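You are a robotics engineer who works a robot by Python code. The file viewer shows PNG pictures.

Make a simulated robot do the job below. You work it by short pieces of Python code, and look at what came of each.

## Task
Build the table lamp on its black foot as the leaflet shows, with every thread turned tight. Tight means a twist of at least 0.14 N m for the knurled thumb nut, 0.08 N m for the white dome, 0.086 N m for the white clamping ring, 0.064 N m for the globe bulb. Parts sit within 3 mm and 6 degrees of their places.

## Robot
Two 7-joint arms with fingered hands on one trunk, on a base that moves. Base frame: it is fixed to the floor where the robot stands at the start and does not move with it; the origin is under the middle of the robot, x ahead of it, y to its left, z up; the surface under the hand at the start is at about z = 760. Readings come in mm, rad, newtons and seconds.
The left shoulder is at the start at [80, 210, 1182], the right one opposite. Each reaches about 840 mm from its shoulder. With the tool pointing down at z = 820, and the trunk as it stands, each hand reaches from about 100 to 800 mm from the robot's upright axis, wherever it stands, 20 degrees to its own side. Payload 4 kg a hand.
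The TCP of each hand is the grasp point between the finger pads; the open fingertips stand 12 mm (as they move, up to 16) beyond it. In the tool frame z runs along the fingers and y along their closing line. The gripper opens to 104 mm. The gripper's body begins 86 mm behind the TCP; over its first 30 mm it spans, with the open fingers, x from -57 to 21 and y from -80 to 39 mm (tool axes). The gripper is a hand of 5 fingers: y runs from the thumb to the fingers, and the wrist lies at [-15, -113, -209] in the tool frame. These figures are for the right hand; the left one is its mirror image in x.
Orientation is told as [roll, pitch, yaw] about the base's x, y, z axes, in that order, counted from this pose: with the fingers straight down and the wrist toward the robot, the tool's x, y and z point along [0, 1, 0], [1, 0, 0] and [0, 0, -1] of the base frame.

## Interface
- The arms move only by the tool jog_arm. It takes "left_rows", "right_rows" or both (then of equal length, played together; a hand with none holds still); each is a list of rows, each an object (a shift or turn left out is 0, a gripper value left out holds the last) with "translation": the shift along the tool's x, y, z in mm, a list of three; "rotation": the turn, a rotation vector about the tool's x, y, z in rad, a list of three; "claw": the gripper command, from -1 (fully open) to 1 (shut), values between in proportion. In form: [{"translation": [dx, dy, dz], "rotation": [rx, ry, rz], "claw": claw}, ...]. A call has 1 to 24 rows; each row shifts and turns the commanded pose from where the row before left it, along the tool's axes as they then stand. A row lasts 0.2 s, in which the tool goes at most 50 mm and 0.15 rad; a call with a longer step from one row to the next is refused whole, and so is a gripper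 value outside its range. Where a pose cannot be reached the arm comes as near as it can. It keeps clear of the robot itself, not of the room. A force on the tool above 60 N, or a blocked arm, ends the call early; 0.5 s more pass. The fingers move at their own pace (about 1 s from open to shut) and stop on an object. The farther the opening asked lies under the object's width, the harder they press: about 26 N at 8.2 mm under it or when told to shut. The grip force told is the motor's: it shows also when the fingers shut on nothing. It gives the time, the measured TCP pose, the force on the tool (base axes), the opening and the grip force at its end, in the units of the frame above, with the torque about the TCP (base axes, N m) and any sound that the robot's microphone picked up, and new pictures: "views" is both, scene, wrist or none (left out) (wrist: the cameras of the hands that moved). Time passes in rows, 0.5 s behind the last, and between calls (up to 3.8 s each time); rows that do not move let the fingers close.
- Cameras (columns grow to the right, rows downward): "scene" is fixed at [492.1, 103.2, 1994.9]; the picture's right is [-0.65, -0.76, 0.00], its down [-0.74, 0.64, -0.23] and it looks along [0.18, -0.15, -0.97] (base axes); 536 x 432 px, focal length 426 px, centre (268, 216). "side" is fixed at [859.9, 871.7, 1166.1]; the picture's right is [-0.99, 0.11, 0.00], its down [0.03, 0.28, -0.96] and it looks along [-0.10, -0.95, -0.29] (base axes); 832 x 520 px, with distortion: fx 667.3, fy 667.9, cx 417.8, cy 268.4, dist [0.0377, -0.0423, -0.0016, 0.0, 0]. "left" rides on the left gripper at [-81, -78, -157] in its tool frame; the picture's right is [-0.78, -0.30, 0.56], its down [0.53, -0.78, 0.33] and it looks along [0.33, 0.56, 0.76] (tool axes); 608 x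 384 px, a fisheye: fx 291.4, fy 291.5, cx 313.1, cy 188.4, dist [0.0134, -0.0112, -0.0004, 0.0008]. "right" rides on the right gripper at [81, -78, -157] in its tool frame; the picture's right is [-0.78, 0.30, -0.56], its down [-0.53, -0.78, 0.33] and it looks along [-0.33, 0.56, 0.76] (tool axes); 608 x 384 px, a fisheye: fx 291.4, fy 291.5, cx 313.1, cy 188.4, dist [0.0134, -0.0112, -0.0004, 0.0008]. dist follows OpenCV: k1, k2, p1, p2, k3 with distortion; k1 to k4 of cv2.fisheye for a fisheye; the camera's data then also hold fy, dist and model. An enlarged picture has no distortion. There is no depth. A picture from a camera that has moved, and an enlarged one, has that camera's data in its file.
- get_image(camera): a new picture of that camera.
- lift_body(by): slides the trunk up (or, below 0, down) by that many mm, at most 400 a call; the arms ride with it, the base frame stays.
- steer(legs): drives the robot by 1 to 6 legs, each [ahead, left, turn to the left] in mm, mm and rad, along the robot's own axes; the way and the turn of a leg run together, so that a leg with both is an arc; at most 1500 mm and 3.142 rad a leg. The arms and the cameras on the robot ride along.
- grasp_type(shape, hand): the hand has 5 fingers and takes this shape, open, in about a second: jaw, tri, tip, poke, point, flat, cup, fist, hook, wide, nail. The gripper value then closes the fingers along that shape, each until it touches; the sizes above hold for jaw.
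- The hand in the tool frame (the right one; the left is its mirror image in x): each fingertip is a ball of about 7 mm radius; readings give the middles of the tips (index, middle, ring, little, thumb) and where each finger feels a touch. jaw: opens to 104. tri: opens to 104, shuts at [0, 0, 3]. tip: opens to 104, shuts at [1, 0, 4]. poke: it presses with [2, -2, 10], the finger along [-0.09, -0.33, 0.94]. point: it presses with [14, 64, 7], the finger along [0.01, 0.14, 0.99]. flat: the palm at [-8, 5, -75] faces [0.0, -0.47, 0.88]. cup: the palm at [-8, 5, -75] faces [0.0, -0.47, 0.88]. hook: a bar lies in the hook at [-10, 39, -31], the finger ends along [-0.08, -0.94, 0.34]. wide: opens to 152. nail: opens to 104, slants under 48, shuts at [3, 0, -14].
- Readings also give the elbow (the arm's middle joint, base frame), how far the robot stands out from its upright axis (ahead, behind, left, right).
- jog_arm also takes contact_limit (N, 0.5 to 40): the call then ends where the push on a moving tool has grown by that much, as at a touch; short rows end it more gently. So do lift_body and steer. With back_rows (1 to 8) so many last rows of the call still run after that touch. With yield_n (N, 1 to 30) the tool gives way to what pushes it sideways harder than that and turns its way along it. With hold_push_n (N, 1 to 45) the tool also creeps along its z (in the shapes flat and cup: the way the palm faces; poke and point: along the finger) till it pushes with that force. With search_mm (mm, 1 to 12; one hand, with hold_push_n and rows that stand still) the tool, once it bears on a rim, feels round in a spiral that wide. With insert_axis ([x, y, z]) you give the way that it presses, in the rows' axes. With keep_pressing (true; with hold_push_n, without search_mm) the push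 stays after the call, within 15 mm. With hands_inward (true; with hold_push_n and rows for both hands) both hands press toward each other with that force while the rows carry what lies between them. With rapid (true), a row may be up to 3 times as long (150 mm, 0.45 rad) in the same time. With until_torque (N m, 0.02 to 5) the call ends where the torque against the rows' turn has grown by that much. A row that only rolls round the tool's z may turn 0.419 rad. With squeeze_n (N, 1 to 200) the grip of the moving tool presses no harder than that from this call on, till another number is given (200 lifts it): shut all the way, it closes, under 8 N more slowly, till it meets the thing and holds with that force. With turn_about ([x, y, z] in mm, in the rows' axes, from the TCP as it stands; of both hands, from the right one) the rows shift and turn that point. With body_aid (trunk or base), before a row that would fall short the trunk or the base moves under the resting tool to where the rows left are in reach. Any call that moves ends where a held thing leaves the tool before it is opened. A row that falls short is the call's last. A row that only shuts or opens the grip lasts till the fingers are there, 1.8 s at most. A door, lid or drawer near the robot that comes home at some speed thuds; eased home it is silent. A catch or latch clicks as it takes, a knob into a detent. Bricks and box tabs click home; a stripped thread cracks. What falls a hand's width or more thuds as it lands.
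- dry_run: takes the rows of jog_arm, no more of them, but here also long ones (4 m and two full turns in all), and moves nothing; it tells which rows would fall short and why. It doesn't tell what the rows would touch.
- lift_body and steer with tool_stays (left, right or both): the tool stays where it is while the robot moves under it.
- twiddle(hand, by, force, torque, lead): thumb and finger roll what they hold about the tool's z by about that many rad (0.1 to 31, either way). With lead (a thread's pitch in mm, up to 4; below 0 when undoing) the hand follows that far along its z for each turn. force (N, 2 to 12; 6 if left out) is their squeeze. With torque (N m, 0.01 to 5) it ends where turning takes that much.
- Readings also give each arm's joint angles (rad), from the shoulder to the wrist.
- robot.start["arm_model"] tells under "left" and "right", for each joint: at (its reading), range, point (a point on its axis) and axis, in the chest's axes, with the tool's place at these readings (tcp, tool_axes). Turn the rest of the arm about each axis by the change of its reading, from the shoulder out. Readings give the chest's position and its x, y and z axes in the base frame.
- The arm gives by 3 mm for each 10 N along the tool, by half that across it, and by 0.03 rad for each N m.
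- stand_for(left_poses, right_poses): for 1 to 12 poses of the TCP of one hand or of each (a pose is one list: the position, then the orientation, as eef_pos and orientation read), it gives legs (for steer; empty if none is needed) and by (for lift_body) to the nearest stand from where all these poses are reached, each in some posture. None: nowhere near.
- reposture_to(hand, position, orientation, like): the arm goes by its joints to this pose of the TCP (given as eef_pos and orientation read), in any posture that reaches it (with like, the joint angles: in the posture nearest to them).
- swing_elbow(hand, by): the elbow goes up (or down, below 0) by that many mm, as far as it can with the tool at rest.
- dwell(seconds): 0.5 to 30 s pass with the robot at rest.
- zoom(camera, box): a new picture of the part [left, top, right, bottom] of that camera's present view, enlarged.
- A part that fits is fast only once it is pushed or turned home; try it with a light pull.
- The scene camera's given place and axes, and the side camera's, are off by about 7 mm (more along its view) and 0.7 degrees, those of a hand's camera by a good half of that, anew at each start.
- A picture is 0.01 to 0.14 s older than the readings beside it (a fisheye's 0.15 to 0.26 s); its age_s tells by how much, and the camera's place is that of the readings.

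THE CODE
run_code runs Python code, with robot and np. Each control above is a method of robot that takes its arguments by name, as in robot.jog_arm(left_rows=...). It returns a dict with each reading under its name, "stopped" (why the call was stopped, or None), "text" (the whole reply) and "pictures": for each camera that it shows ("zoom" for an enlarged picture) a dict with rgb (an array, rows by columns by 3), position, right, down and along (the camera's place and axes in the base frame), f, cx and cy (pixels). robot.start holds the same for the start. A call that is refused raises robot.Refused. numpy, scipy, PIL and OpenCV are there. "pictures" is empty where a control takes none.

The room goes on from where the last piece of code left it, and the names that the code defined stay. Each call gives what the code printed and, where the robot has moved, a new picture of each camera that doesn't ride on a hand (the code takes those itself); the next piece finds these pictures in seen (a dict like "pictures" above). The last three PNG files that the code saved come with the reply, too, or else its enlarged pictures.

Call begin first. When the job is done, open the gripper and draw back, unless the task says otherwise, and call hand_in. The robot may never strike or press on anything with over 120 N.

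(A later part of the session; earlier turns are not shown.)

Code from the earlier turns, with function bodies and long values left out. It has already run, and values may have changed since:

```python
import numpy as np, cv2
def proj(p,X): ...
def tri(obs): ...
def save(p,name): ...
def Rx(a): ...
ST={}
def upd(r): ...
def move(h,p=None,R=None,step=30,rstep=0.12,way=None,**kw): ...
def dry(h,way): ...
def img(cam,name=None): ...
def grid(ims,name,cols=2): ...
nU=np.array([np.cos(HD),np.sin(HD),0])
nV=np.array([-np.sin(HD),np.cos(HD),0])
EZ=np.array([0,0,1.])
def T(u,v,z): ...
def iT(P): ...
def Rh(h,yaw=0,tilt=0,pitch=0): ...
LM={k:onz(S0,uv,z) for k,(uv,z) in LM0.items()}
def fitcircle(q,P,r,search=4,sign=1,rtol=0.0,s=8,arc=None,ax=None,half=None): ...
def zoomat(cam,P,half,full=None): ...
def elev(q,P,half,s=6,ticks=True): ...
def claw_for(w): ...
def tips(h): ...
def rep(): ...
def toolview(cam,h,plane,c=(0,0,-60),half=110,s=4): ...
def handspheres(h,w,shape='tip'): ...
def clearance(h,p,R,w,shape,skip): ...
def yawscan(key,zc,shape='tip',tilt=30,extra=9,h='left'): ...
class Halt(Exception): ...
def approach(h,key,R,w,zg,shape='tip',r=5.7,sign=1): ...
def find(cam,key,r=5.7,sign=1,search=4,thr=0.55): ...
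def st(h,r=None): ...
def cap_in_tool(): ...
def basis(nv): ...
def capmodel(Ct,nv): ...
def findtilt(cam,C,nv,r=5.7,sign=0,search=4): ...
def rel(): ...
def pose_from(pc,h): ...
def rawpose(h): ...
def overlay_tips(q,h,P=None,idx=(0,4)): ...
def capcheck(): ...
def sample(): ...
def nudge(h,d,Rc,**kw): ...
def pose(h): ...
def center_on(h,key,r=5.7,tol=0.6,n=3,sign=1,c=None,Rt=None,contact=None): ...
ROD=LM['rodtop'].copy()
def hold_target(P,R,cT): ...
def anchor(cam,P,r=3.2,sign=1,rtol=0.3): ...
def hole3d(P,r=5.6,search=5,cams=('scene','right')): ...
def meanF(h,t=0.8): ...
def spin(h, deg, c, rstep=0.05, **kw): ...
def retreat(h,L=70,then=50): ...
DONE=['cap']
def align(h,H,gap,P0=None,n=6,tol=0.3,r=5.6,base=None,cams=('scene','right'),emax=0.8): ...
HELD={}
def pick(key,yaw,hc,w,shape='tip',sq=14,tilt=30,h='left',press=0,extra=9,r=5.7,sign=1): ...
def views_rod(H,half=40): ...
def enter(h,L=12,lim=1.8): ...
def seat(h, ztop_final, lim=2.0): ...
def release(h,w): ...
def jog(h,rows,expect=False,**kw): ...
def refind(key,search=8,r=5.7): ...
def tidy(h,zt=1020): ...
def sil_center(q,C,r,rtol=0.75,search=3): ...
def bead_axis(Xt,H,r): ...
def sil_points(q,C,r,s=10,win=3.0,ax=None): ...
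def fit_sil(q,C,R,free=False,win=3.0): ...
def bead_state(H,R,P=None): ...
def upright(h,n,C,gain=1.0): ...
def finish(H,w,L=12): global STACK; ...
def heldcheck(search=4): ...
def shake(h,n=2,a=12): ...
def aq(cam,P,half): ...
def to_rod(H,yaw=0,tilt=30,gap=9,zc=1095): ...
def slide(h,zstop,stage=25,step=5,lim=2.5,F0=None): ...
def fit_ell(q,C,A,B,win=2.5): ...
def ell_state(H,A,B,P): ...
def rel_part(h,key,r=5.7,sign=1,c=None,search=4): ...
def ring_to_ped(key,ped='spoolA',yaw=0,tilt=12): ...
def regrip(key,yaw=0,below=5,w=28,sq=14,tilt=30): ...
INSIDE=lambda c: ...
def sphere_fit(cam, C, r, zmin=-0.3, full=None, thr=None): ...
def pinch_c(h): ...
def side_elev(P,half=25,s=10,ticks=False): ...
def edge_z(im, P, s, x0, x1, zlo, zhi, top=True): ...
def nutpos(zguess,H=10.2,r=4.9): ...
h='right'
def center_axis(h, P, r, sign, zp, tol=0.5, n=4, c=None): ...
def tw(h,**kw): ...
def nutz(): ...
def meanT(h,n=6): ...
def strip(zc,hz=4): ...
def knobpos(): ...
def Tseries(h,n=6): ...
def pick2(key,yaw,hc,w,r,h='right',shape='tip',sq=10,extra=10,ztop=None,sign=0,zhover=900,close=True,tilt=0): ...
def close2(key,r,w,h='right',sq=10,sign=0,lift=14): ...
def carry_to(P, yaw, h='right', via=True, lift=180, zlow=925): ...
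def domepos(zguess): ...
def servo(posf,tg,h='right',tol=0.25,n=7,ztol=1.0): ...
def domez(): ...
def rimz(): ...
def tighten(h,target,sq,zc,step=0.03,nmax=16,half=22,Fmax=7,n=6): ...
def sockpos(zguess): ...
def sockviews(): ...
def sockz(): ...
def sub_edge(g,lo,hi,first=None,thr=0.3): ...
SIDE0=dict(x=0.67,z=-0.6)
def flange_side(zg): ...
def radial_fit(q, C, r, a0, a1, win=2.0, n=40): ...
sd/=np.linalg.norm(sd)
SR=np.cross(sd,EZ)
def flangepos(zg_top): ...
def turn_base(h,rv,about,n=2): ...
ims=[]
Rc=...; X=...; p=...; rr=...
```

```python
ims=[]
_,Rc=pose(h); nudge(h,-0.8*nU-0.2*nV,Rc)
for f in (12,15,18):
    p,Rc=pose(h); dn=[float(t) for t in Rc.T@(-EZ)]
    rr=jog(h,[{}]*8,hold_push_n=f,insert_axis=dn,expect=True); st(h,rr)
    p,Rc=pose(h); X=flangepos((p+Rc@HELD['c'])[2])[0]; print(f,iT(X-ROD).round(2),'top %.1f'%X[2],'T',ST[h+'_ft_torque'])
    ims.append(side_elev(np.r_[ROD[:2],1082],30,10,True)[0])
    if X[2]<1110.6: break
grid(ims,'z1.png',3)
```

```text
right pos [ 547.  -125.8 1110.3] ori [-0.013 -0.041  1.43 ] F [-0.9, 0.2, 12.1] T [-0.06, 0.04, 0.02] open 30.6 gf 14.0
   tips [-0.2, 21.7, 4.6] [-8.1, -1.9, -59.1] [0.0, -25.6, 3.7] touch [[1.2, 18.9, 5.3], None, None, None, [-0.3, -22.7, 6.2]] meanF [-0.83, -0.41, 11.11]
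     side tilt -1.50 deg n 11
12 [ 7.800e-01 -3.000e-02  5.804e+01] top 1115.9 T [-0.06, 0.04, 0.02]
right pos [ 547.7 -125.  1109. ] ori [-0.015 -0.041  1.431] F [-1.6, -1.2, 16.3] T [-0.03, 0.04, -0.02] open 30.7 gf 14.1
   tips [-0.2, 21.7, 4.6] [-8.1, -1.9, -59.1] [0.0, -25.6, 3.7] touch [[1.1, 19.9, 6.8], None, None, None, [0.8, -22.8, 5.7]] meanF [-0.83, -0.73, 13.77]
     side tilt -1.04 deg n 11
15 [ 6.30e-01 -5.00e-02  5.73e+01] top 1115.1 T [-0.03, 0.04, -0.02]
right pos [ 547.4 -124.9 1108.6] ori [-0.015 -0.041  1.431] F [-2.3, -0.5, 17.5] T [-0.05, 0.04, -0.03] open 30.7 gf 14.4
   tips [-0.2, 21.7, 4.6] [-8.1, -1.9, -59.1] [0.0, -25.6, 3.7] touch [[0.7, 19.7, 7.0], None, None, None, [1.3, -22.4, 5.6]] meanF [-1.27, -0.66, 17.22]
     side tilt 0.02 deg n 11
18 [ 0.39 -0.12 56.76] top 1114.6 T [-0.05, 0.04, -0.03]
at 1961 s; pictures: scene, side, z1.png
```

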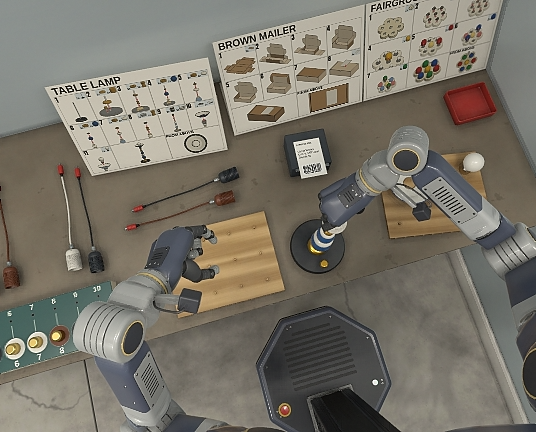

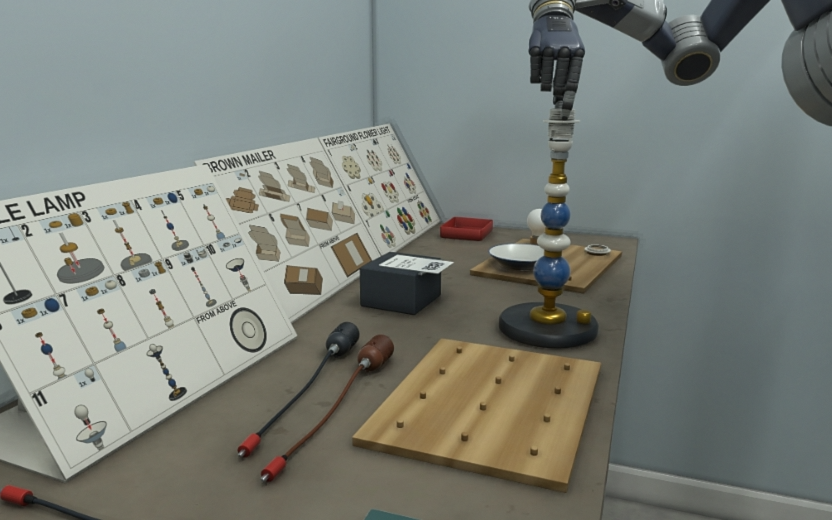

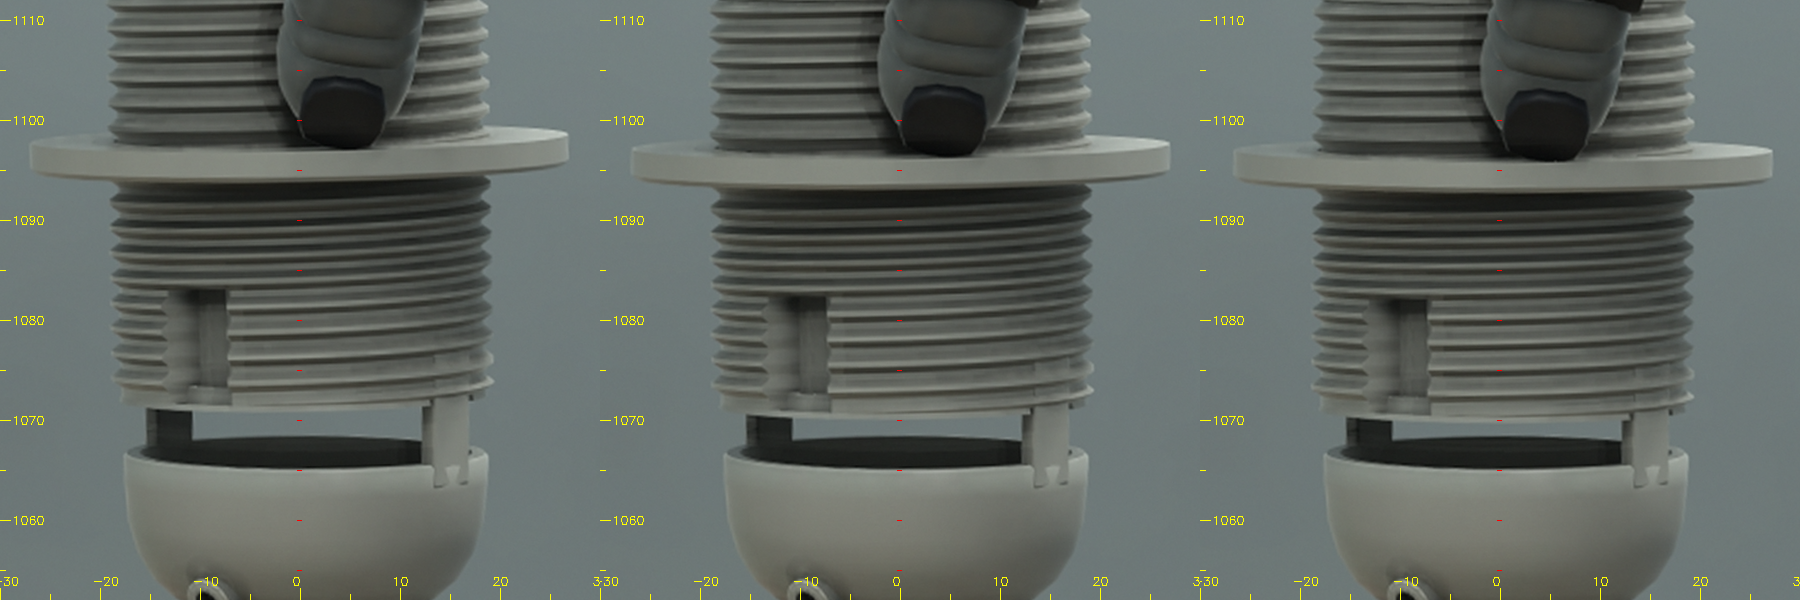

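```python
ims=[]
rr=jog(h,[{'claw':1}]+[{}]*4,squeeze_n=24); st(h,rr)
for f in (21,25,29):
    p,Rc=pose(h); dn=[float(t) for t in Rc.T@(-EZ)]
    rr=jog(h,[{}]*8,hold_push_n=f,insert_axis=dn,expect=True); st(h,rr)
    p,Rc=pose(h); X=flangepos((p+Rc@HELD['c'])[2])[0]; print(f,iT(X-ROD).round(2),'top %.1f'%X[2],'T',ST[h+'_ft_torque'])
    ims.append(side_elev(np.r_[ROD[:2],1082],30,10,True)[0])
    if X[2]<1111: break
grid(ims,'z1.png',3)
```

```text
right pos [ 546.9 -125.7 1108.3] ori [-0.014 -0.042  1.427] F [-1.4, -0.4, 16.6] T [0.0, 0.0, -0.08] open 28.9 gf 23.5
   tips [1.3, 21.6, 4.6] [-8.1, -1.9, -59.1] [1.0, -25.4, 3.3] touch [[1.8, 18.9, 5.1], None, None, None, [1.3, -22.1, 4.8]] meanF [-1.5, -0.4, 17.18]
SOUND: heard: snap
right pos [ 547.5 -125.4 1104.4] ori [-0.014 -0.039  1.427] F [0.0, -0.8, 21.0] T [-0.14, 0.01, -0.05] open 28.8 gf 24.1
   tips [1.3, 21.6, 4.6] [-8.1, -1.9, -59.1] [1.0, -25.4, 3.3] touch [[2.3, 18.5, 6.1], None, None, None, [2.5, -22.4, 6.0]] meanF [-0.52, -0.97, 18.04]
     side tilt 0.28 deg n 11
21 [ 0.15 -0.16 52.77] top 1110.6 T [-0.14, 0.01, -0.05]
at 1964 s; pictures: scene, side, z1.png
```

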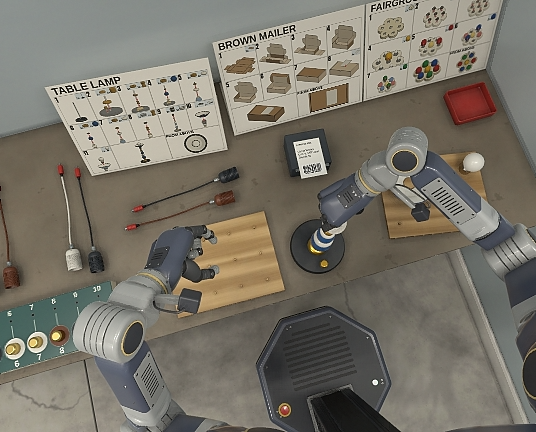

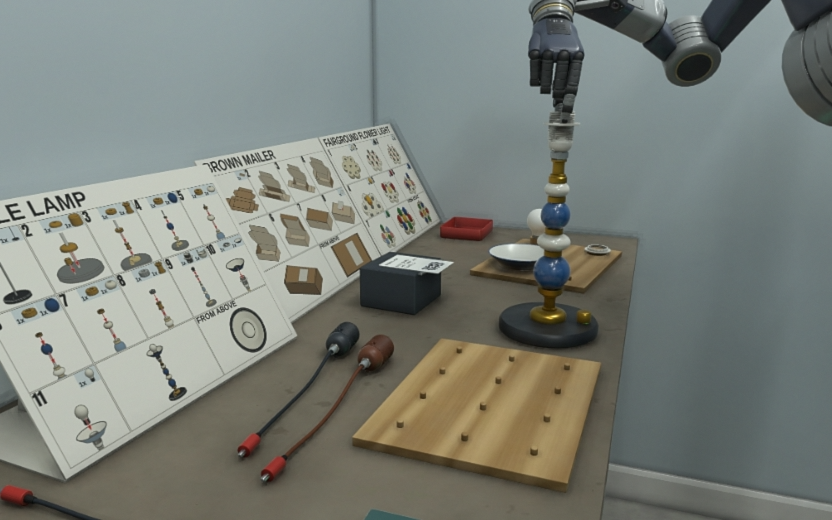

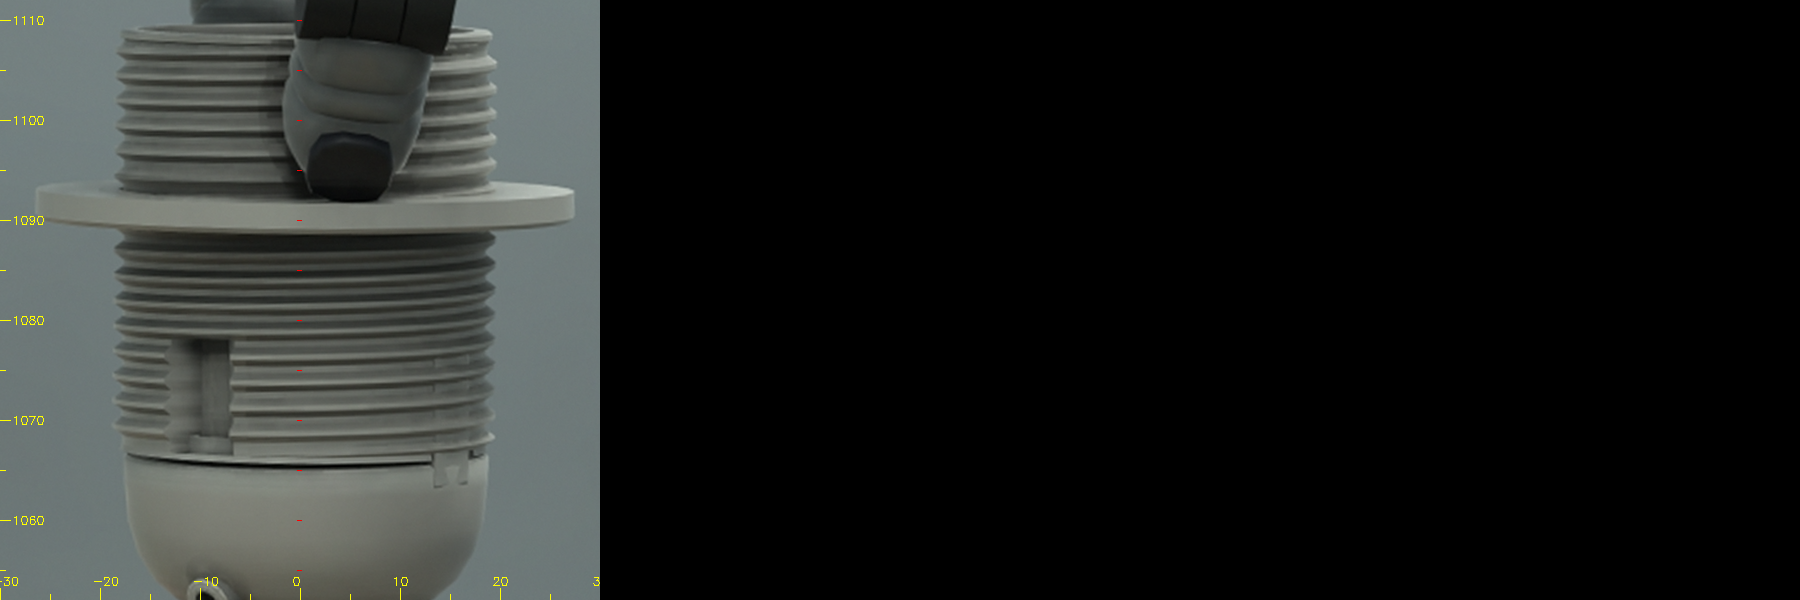

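```python
p,Rc=pose(h); up=Rc.T@EZ
jog(h,[{'translation':list(up*1.0),'rotation':[0,0,0.007]}]*5); print(iT(meanF(h)).round(2),ST[h+'_ft_torque'])
for i in range(5):
    jog(h,[{'translation':list(up*0.7)}]); F=meanF(h); print(iT(F).round(2),ST[h+'_ft_torque'])
    if F[2]<-3.5: break
X=flangepos(1110.6)[0]; print('top',X[2])
jog(h,[{'translation':list(-up*0.8)}])
rr=jog(h,[{'claw':claw_for(52)}]); st(h,rr); DONE.append('socket')
p,Rc=pose(h); move(h,p+40*EZ,step=6,contact_limit=3)
move(h,way=[(T(548,60,1170),Rh(h,70,0)),(T(560,-120,1160),Rh(h,30,0)),(T(600,-260,1120),Rh(h,0,0))],step=35)
P=np.r_[ROD[:2],1082]; im=side_elev(P,36,10,True)[0]
qs=aq('scene',np.r_[ROD[:2],1110],36)
for nm,z,r in [('top',1110.0,16.6),('flange',1093.6,26.95)]:
    X,rr_,sc,vis=fitcircle(qs,np.r_[ROD[:2],z],r,3,0,rtol=0.05,s=8); print(nm,iT(X-ROD).round(2),rr_,sc)
grid([im,qs['rgb']],'z1.png',2); print(knobpos())
```

```text
[-0.11 -0.76  9.77] [-0.08, 0.04, -0.01]
[ 0.09 -0.65  9.92] [-0.05, 0.03, 0.02]
[0.44 0.81 7.87] [-0.05, 0.02, 0.02]
[0.49 0.26 5.53] [-0.05, 0.01, 0.04]
[ 0.6  -0.08  5.52] [-0.03, 0.0, 0.07]
[ 0.46 -0.02  3.41] [-0.02, 0.04, 0.05]
     side tilt -0.47 deg n 12
top 1110.662609314747
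right pos [ 547.8 -125.5 1104.3] ori [-0.012 -0.034  1.399] F [-0.8, -0.6, -0.5] T [0.02, 0.01, 0.03] open 51.6 gf 0.1
   tips [0.7, 33.4, 3.3] [-7.6, -4.2, -48.5] [0.3, -33.6, 3.1] touch None meanF [0.25, 0.2, -0.03]
top [ 0.38 -0.26 52.17] 16.750000000000007 1.08087182666297
flange [ 0.14  0.14 35.77] 27.100000000000005 1.4046897243225007
(array([491.1 , 121.32, 802.  ]), np.float64(9.35), 1.03)
at 1981 s; pictures: scene, side, z1.png
```

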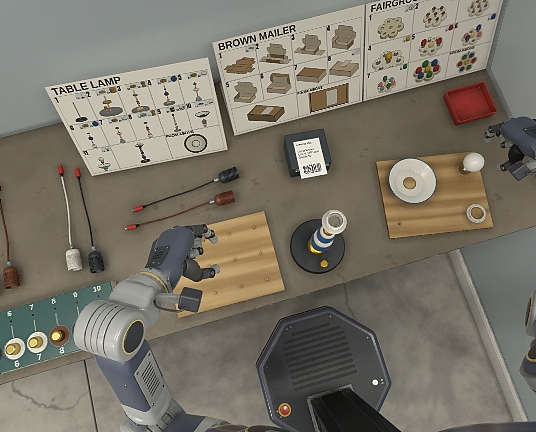

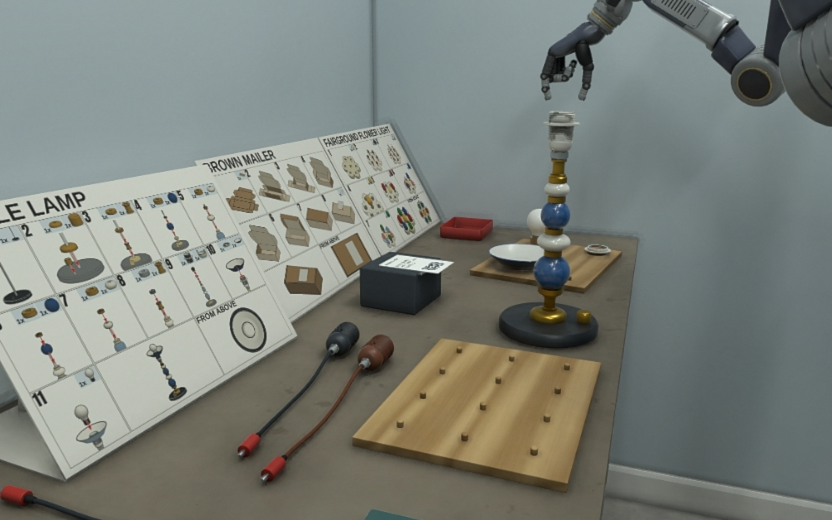

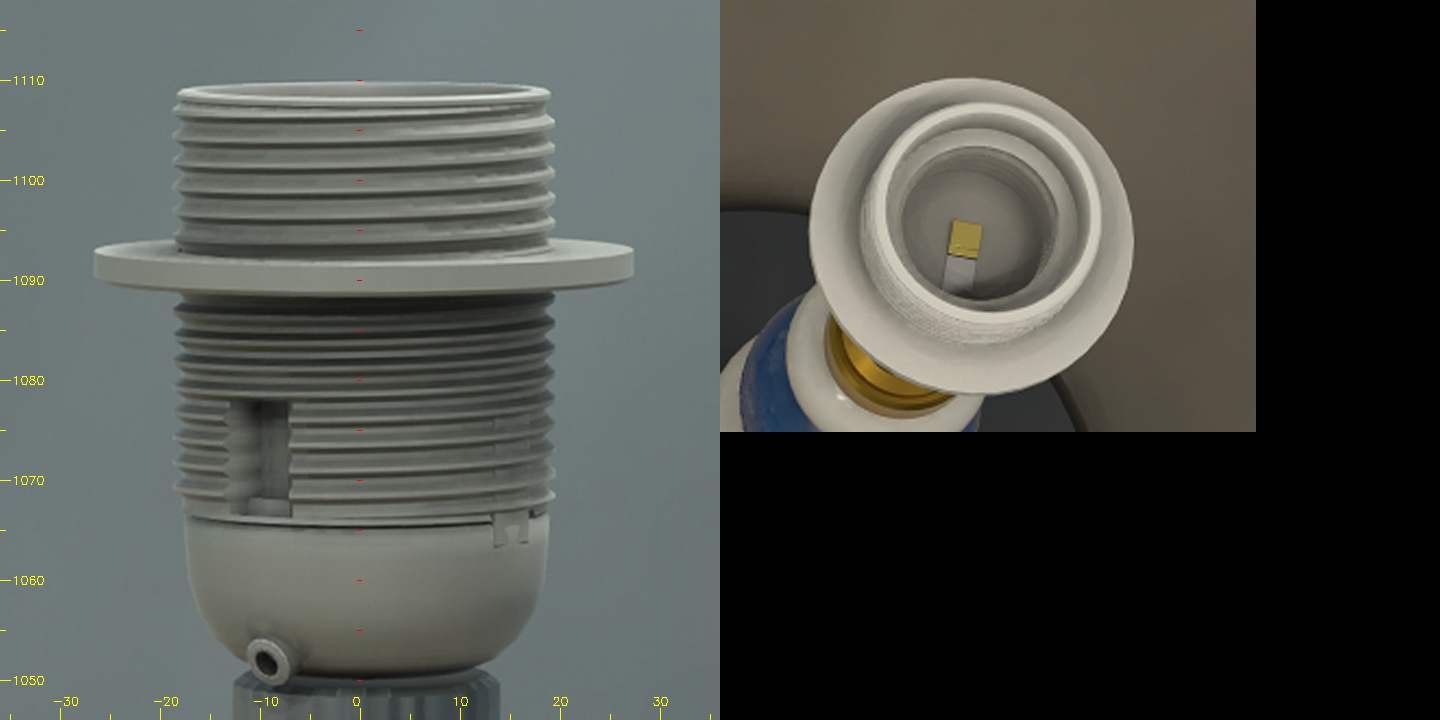

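```python
r=upd(robot.lift_body(by=-180)); print(r['stopped'])
move(h,T(640,-300,930),Rh(h,0,0),step=25)
C=T(656.8,-202.1,800); obs=[]
for cam in ['scene','right']:
    q=zoomat(cam,C,85); X,rr_,sc,vis=fitcircle(q,C,70,8,0,rtol=0.06,s=4); print(cam,iT(X).round(1),rr_,sc); obs.append((q,proj(q,X)))
X,e=tri(obs); print('rim',iT(X).round(1),e)
obs=[]
for cam in ['scene','right']:
    q=zoomat(cam,LM['shade'],40); X2,rr_,sc,vis=fitcircle(q,LM['shade'],19.7,4,0,rtol=0.06,s=8); print(cam,iT(X2).round(1),rr_,sc); obs.append((q,proj(q,X2)))
X2,e=tri(obs); print('hole',iT(X2).round(1),e)
P=T(656.8,-202.1,790)
save(elev(zoomat('side',P,85),P,80,6),'z1.png'); save(zoomat('right',P,90),'z2.png')
```

```text
None
scene [ 655.8 -203.4  800. ] 69.74 1.23342672495074
right [ 658.9 -206.7  800. ] 69.69 1.191640480650094
rim [ 658.6 -206.   795.4] [1.8253807888805142, 1.8253807888804507]
scene [ 656.6 -202.2  775.2] 19.590000000000003 1.6370674808041723
right [ 660.6 -204.6  775.2] 19.39 0.5630501512808704
hole [ 659.3 -204.   772.5] [2.1469056856890973, 2.14690568568907]
at 1984 s; pictures: scene, side, z1.png, z2.png
```

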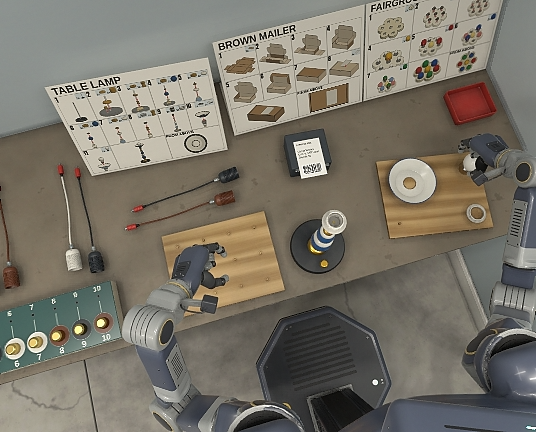

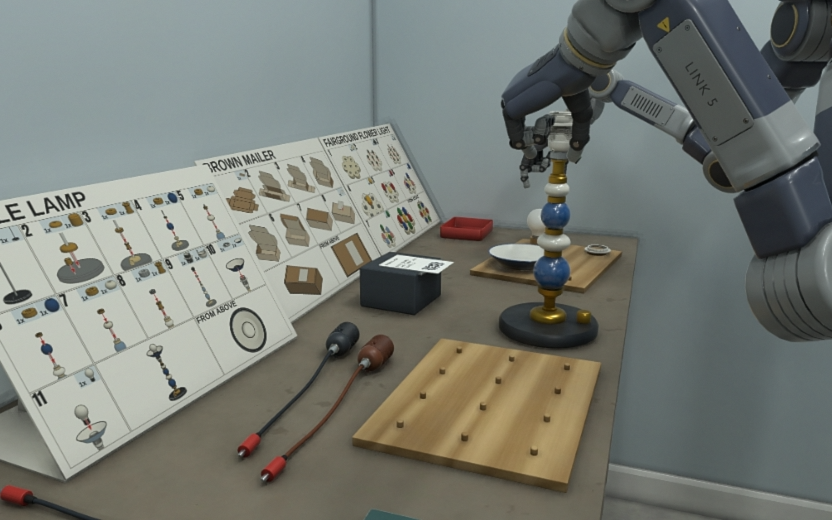

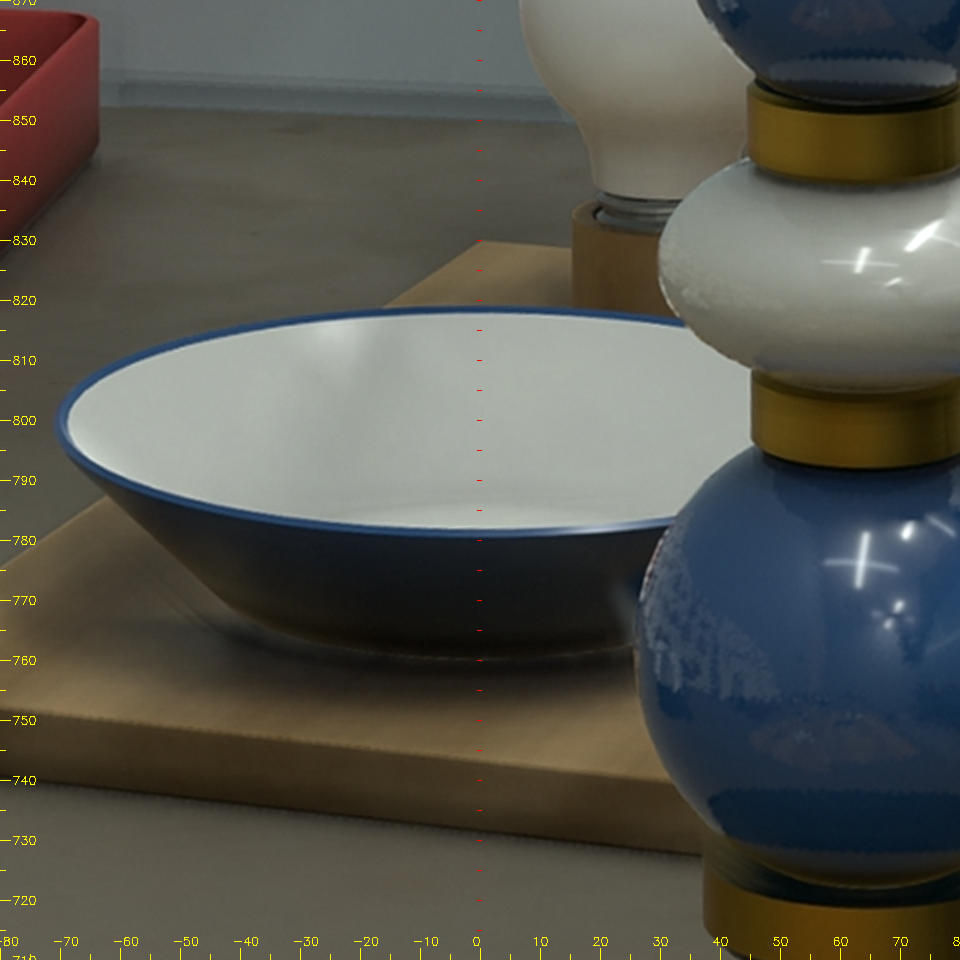

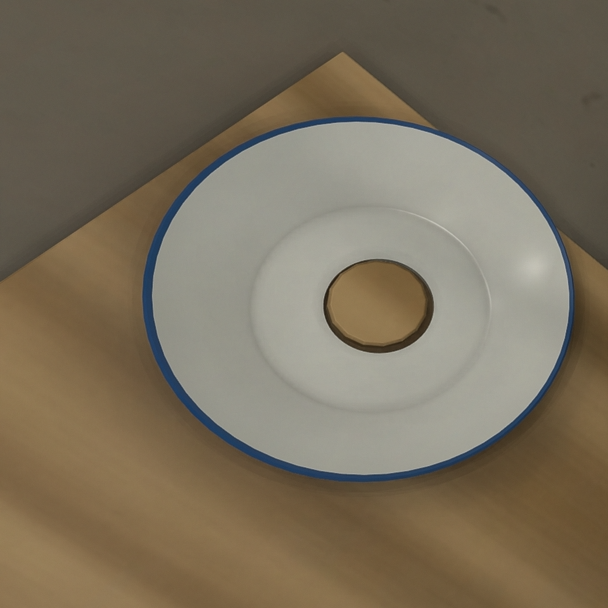

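```python
LM['shade']=T(656.6,-202.2,775.2); RIM=T(656.6,-202.4,800)
move(h,T(657,-202,900),Rh(h,0,0),step=25)
r=upd(robot.grasp_type(shape='wide',hand=h)); print(ST[h+'_fingertips'],ST[h+'_opening'])
for cl in (-0.9,-0.8,-0.7,-1):
    jog(h,[{'claw':cl}],squeeze_n=200); print(cl,ST[h+'_fingertips'],ST[h+'_opening'])
P=T(657,-202,915); save(elev(zoomat('side',P,115),P,110,4),'z1.png')
r=robot.get_image(camera='right'); save(r['pictures']['right'],'r.png')
```

```text
[[6.6, 81.0, -12.8], [-11.2, 81.1, -12.4], [-28.3, 79.1, -14.5], [-47.1, 67.7, -28.0], [-2.2, -81.9, -14.0]] 148.4
-0.9 [[5.8, 76.9, -10.5], [-11.6, 79.0, -10.1], [-27.5, 80.3, -14.2], [-44.3, 74.8, -34.9], [-0.1, -77.4, -9.7]] 144.7
-0.8 [[6.7, 75.0, -7.7], [-10.8, 76.1, -7.3], [-26.6, 75.9, -11.0], [-44.0, 72.2, -30.3], [0.6, -76.1, -8.8]] 139.8
-0.7 [[5.8, 71.2, -5.5], [-11.3, 73.2, -4.2], [-27.1, 72.0, -8.0], [-43.0, 69.0, -28.4], [0.7, -72.0, -5.1]] 128.2
-1 [[6.3, 81.8, -14.9], [-10.5, 81.7, -13.1], [-27.0, 83.4, -16.9], [-45.5, 77.0, -36.8], [-0.1, -84.1, -15.2]] 151.7
at 1991 s; pictures: scene, side, z1.png, r.png
```

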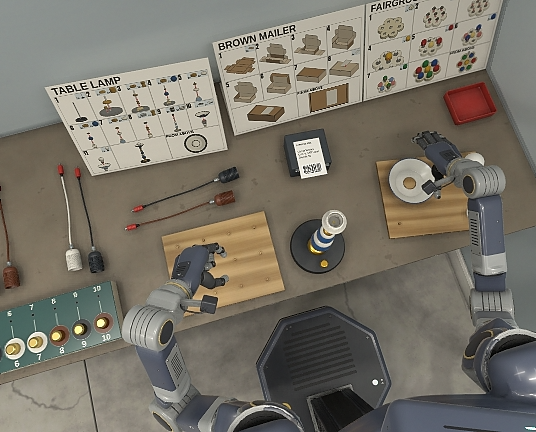

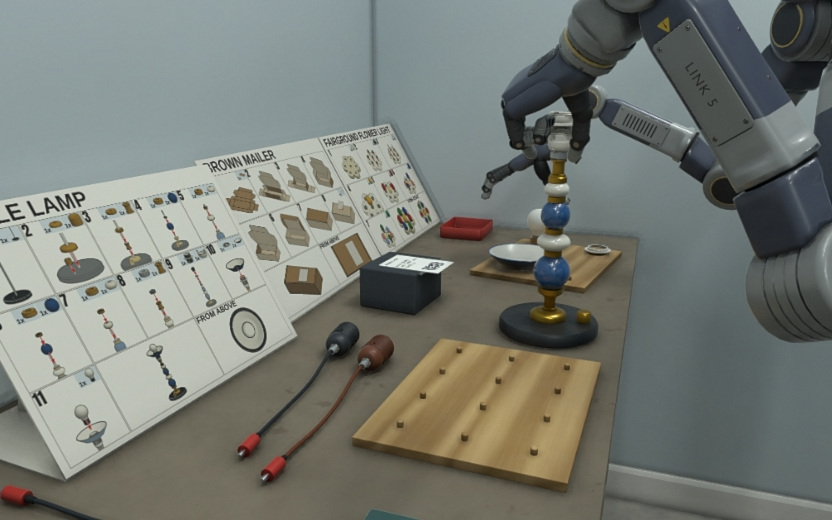

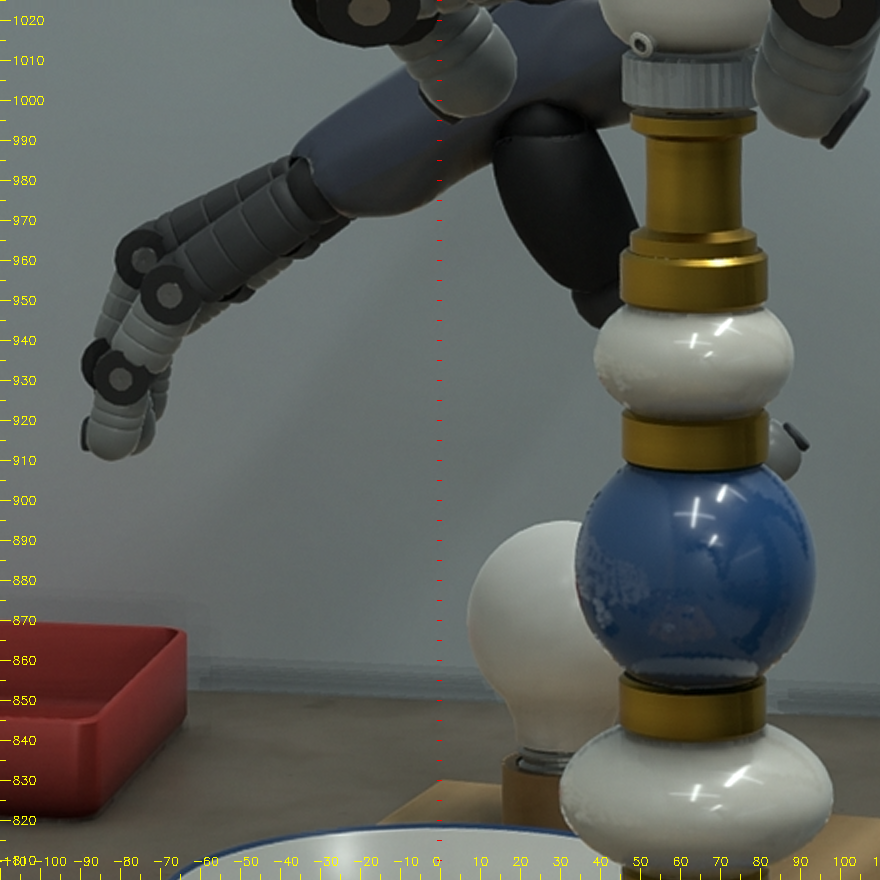

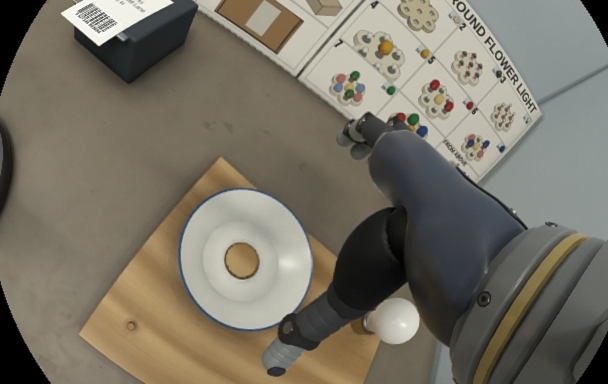

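```python
move(h,T(720,-202,880),Rh(h,10,0),step=20)
ims=[]
for cl in (-0.82,-0.74):
    jog(h,[{'claw':cl}]); print(cl,ST[h+'_fingertips'],ST[h+'_opening'])
    P=T(720,-202,915); ims.append(elev(zoomat('side',P,105),P,100,4.5)[150:650])
grid(ims,'z1.png',2)
```

```text
-0.82 [[6.3, 73.0, -7.2], [-10.7, 74.8, -5.6], [-27.2, 77.1, -11.4], [-44.2, 72.6, -32.4], [0.4, -72.2, -5.6]] 138.5
-0.74 [[6.4, 71.1, -5.7], [-11.3, 73.1, -5.0], [-27.3, 73.0, -9.5], [-43.7, 70.2, -29.3], [0.4, -72.2, -5.6]] 131.3
at 1995 s; pictures: scene, side, z1.png
```

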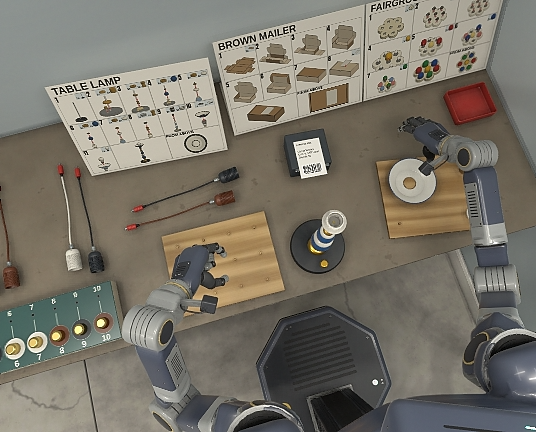

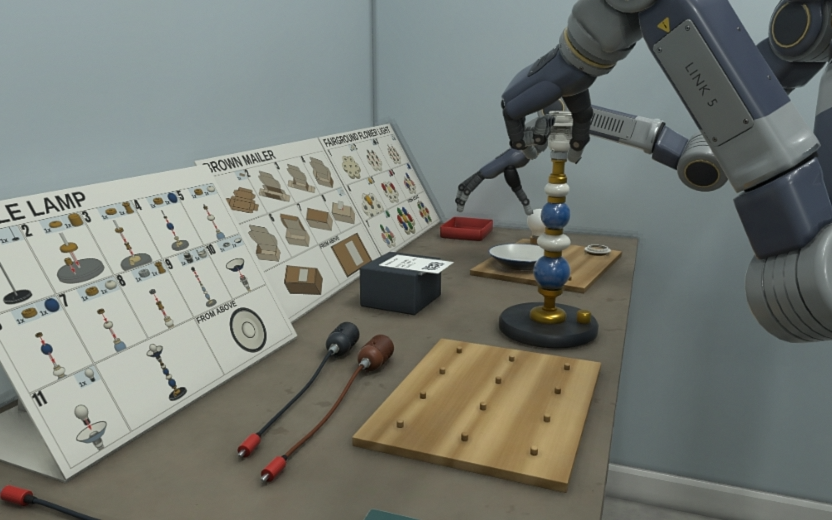

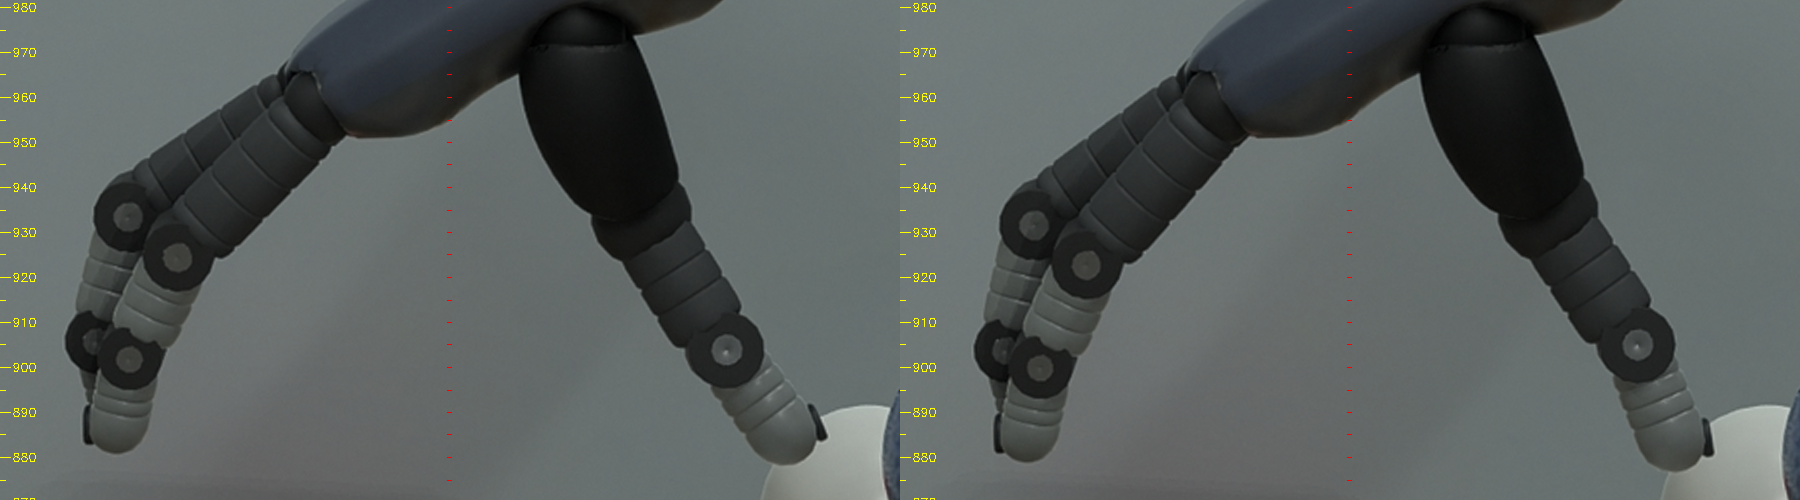

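```python
move(h,T(600,-230,900),Rh(h,15,0),step=25)
upd(robot.grasp_type(shape='tri',hand=h)); jog(h,[{'claw':claw_for(13)}],squeeze_n=200); print(ST[h+'_fingertips'],ST[h+'_opening'])
YS=15; a=np.radians(YS); fw=T(np.cos(a),np.sin(a),0); R=Rh(h,YS,0,-45); print(iT(R[:,2]).round(2),iT(R[:,1]).round(2))
def wallpt(s): return np.r_[RIM[:2],799.7-0.7071*s]-fw*(69.3-0.7071*s)
c=np.array([0,-0.5,3.3])
way=[(wallpt(-60)+40*EZ-R@c,R),(wallpt(-30)-R@c,R)]
print(dry(h,way+[(wallpt(12)-R@c,R)])[:60])
R3=Rh(h,70,0,-52); 
move(h,way=way[:1],step=15,rstep=0.1); move(h,way=way[1:],step=8,contact_limit=3)
print(ST['right_joint angles'],iT(ST['right_elbow'])); st(h)
full=img(h); save(full,'r.png'); save(zoomat('right',wallpt(-10),50,full),'z1.png'); save(zoomat('side',wallpt(-60),110),'z2.png')
```

```text
[[8.6, 12.9, 4.2], [-8.5, 13.1, 3.8], [-25.7, -7.2, -55.9], [-37.1, -7.7, -61.4], [-0.1, -13.0, 2.9]] 11.5
[ 0.68  0.18 -0.71] [0.68 0.18 0.71]
every row is in reach
right fingertips at the last pose, as 
[1.628, 0.052, -0.625, 1.323, 1.525, -1.253, -1.738] [191.22849826 -46.0971957  933.1       ]
right pos [ 416.5 -447.6  824. ] ori [ 0.008 -0.788 -0.189] F [0.5, 0.1, 0.2] T [-0.02, 0.01, 0.02] open 12.6 gf 0.1
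   tips [8.6, 12.9, 4.2] [-7.7, 14.4, 3.6] [0.3, -14.3, 3.0] touch None meanF None
at 2005 s; pictures: scene, side, r.png, z1.png, z2.png
```

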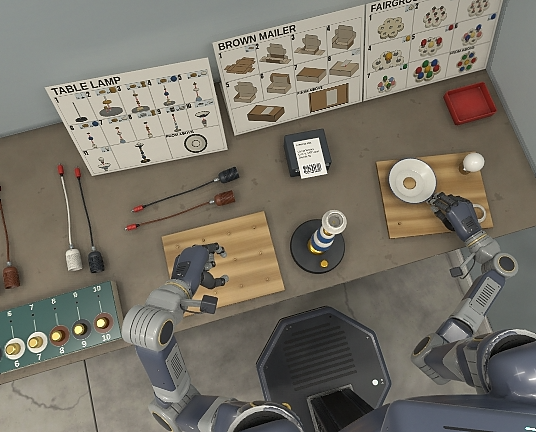

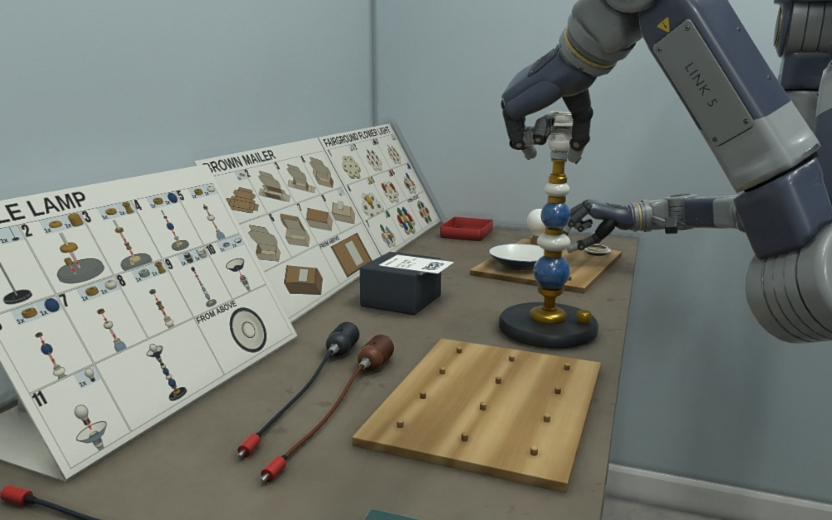

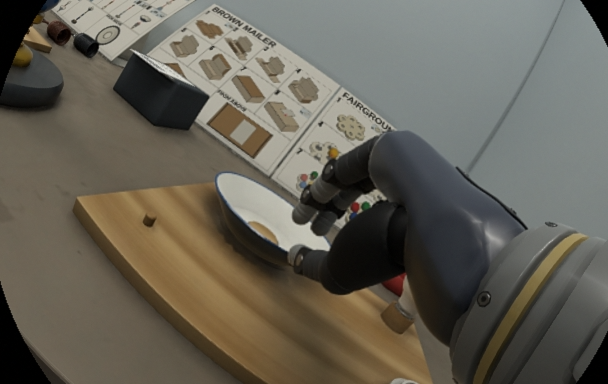

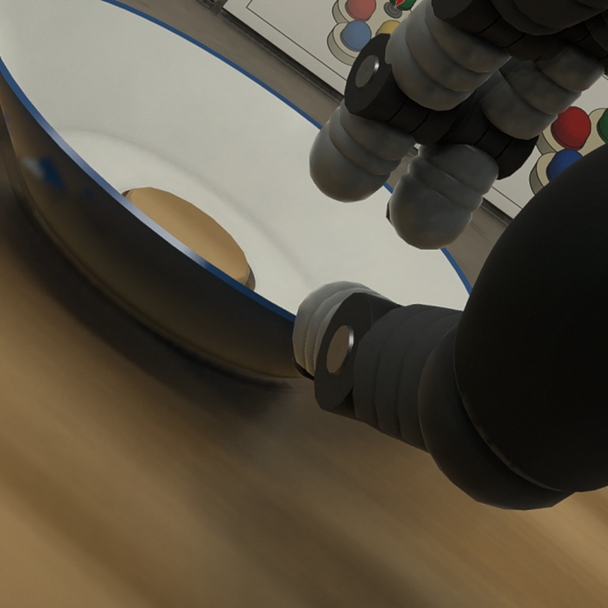

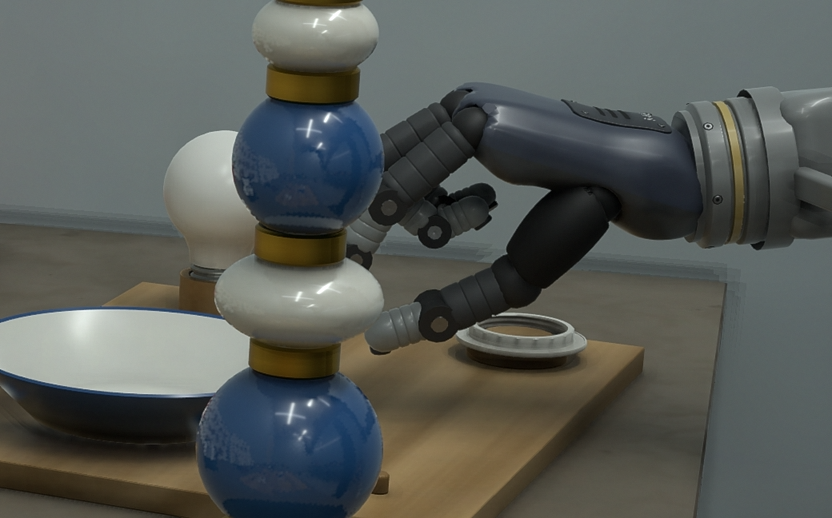

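```python
def rimfit(q,C,n=EZ,r=69.7,search=6):
    return fitcircle(q,C,r,search,0,ax=basis(n),s=4)
def overlay_circle(q,C,r,n=EZ,im=None,col=(255,0,0)):
    im=q['rgb'].copy() if im is None else im; e1,e2=basis(n)
    for a in np.radians(np.arange(0,360,4)):
        uv=proj(q,C+r*(np.cos(a)*e1+np.sin(a)*e2)); 
        if np.all(np.abs(uv)<3000): cv2.circle(im,(int(round(uv[0])),int(round(uv[1]))),1,col,-1)
    return im
p,Rc=pose(h); move(h,wallpt(-12)-R@c,R,step=4,contact_limit=2)
full=img(h); q=zoomat('right',wallpt(0)+20*fw,70,full); im=overlay_circle(q,RIM,70)
p,Rc=pose_from(full,h)
for t in ST[h+'_fingertips']:
    uv=proj(q,p+Rc@np.array(t)); cv2.circle(im,(int(uv[0]),int(uv[1])),3,(0,255,0),-1)
print('wall rel pinch (tool)',(Rc.T@(wallpt(0)-p)-c).round(1))
grid([im,zoomat('scene',wallpt(0),50)['rgb']],'z1.png',2)
```

```text
wall rel pinch (tool) [-0.9  1.2 12.1]
at 2006 s; pictures: scene, side, z1.png
```

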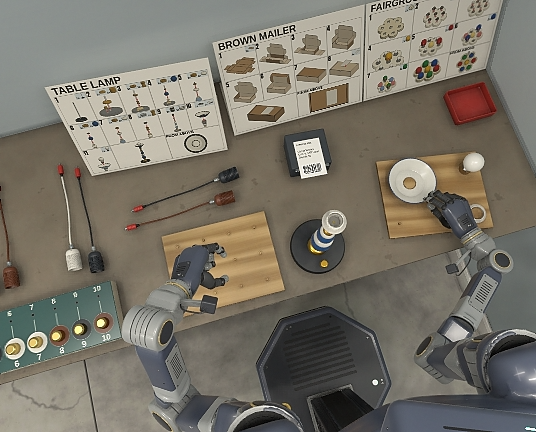

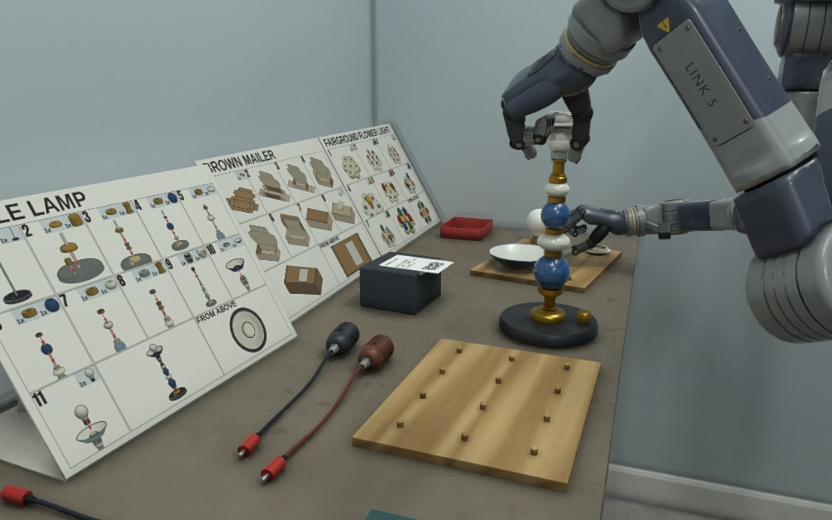

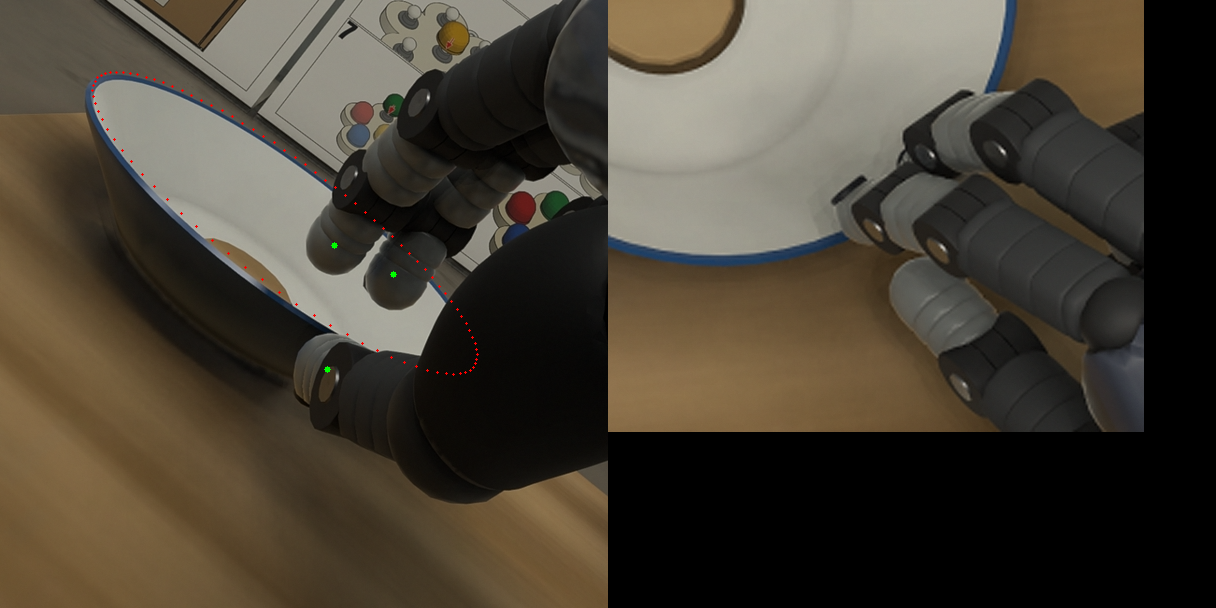

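```python
rr=jog(h,[{'translation':[0,0,2]}]*12,contact_limit=2,expect=True); st(h,rr)
full=img(h); q=zoomat('right',wallpt(0)+20*fw,70,full); ims=[overlay_circle(q,RIM,70)]
if not rr['stopped']:
    rr=jog(h,[{'claw':1}],squeeze_n=4); st(h,rr)
    rr=jog(h,[{'claw':1}]+[{}]*4,squeeze_n=15); st(h,rr)
    full=img(h); q=zoomat('right',wallpt(0)+20*fw,70,full); ims.append(overlay_circle(q,RIM,70))
P=T(656.8,-202.1,795); ims.append(elev(zoomat('side',P,85),P,80,3.8))
grid(ims,'z1.png',3)
```

```text
right pos [ 442.6 -454.   795. ] ori [-0.004 -0.781 -0.182] F [-1.0, -0.1, -0.1] T [-0.02, 0.01, 0.02] open 12.6 gf 0.1
   tips [8.6, 12.9, 4.2] [-7.7, 14.4, 3.6] [0.3, -14.3, 3.0] touch None meanF None
right pos [ 442.6 -454.   795.4] ori [-0.003 -0.784 -0.181] F [0.4, -1.0, 1.7] T [0.04, -0.01, 0.01] open 0.0 gf 4.0
   tips [8.9, 7.4, 4.9] [-8.1, 7.4, 3.4] [-0.1, -8.7, 3.2] touch [[10.1, 3.0, 5.2], [-10.6, 1.7, 3.8], None, None, [0.7, -2.6, 3.6]] meanF [0.2, 0.07, 0.86]
right pos [ 442.8 -454.   795.3] ori [-0.001 -0.784 -0.181] F [1.8, 0.1, 2.5] T [0.04, -0.06, 0.01] open 1.1 gf 15.7
   tips [8.5, 5.9, 4.2] [-11.0, 6.3, 3.5] [-1.0, -8.3, 1.6] touch [[9.4, 1.7, 4.0], [-10.2, 1.9, 3.2], None, None, [-0.4, -1.3, 2.5]] meanF [0.93, -0.17, 1.29]
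at 2012 s; pictures: scene, side, z1.png
```

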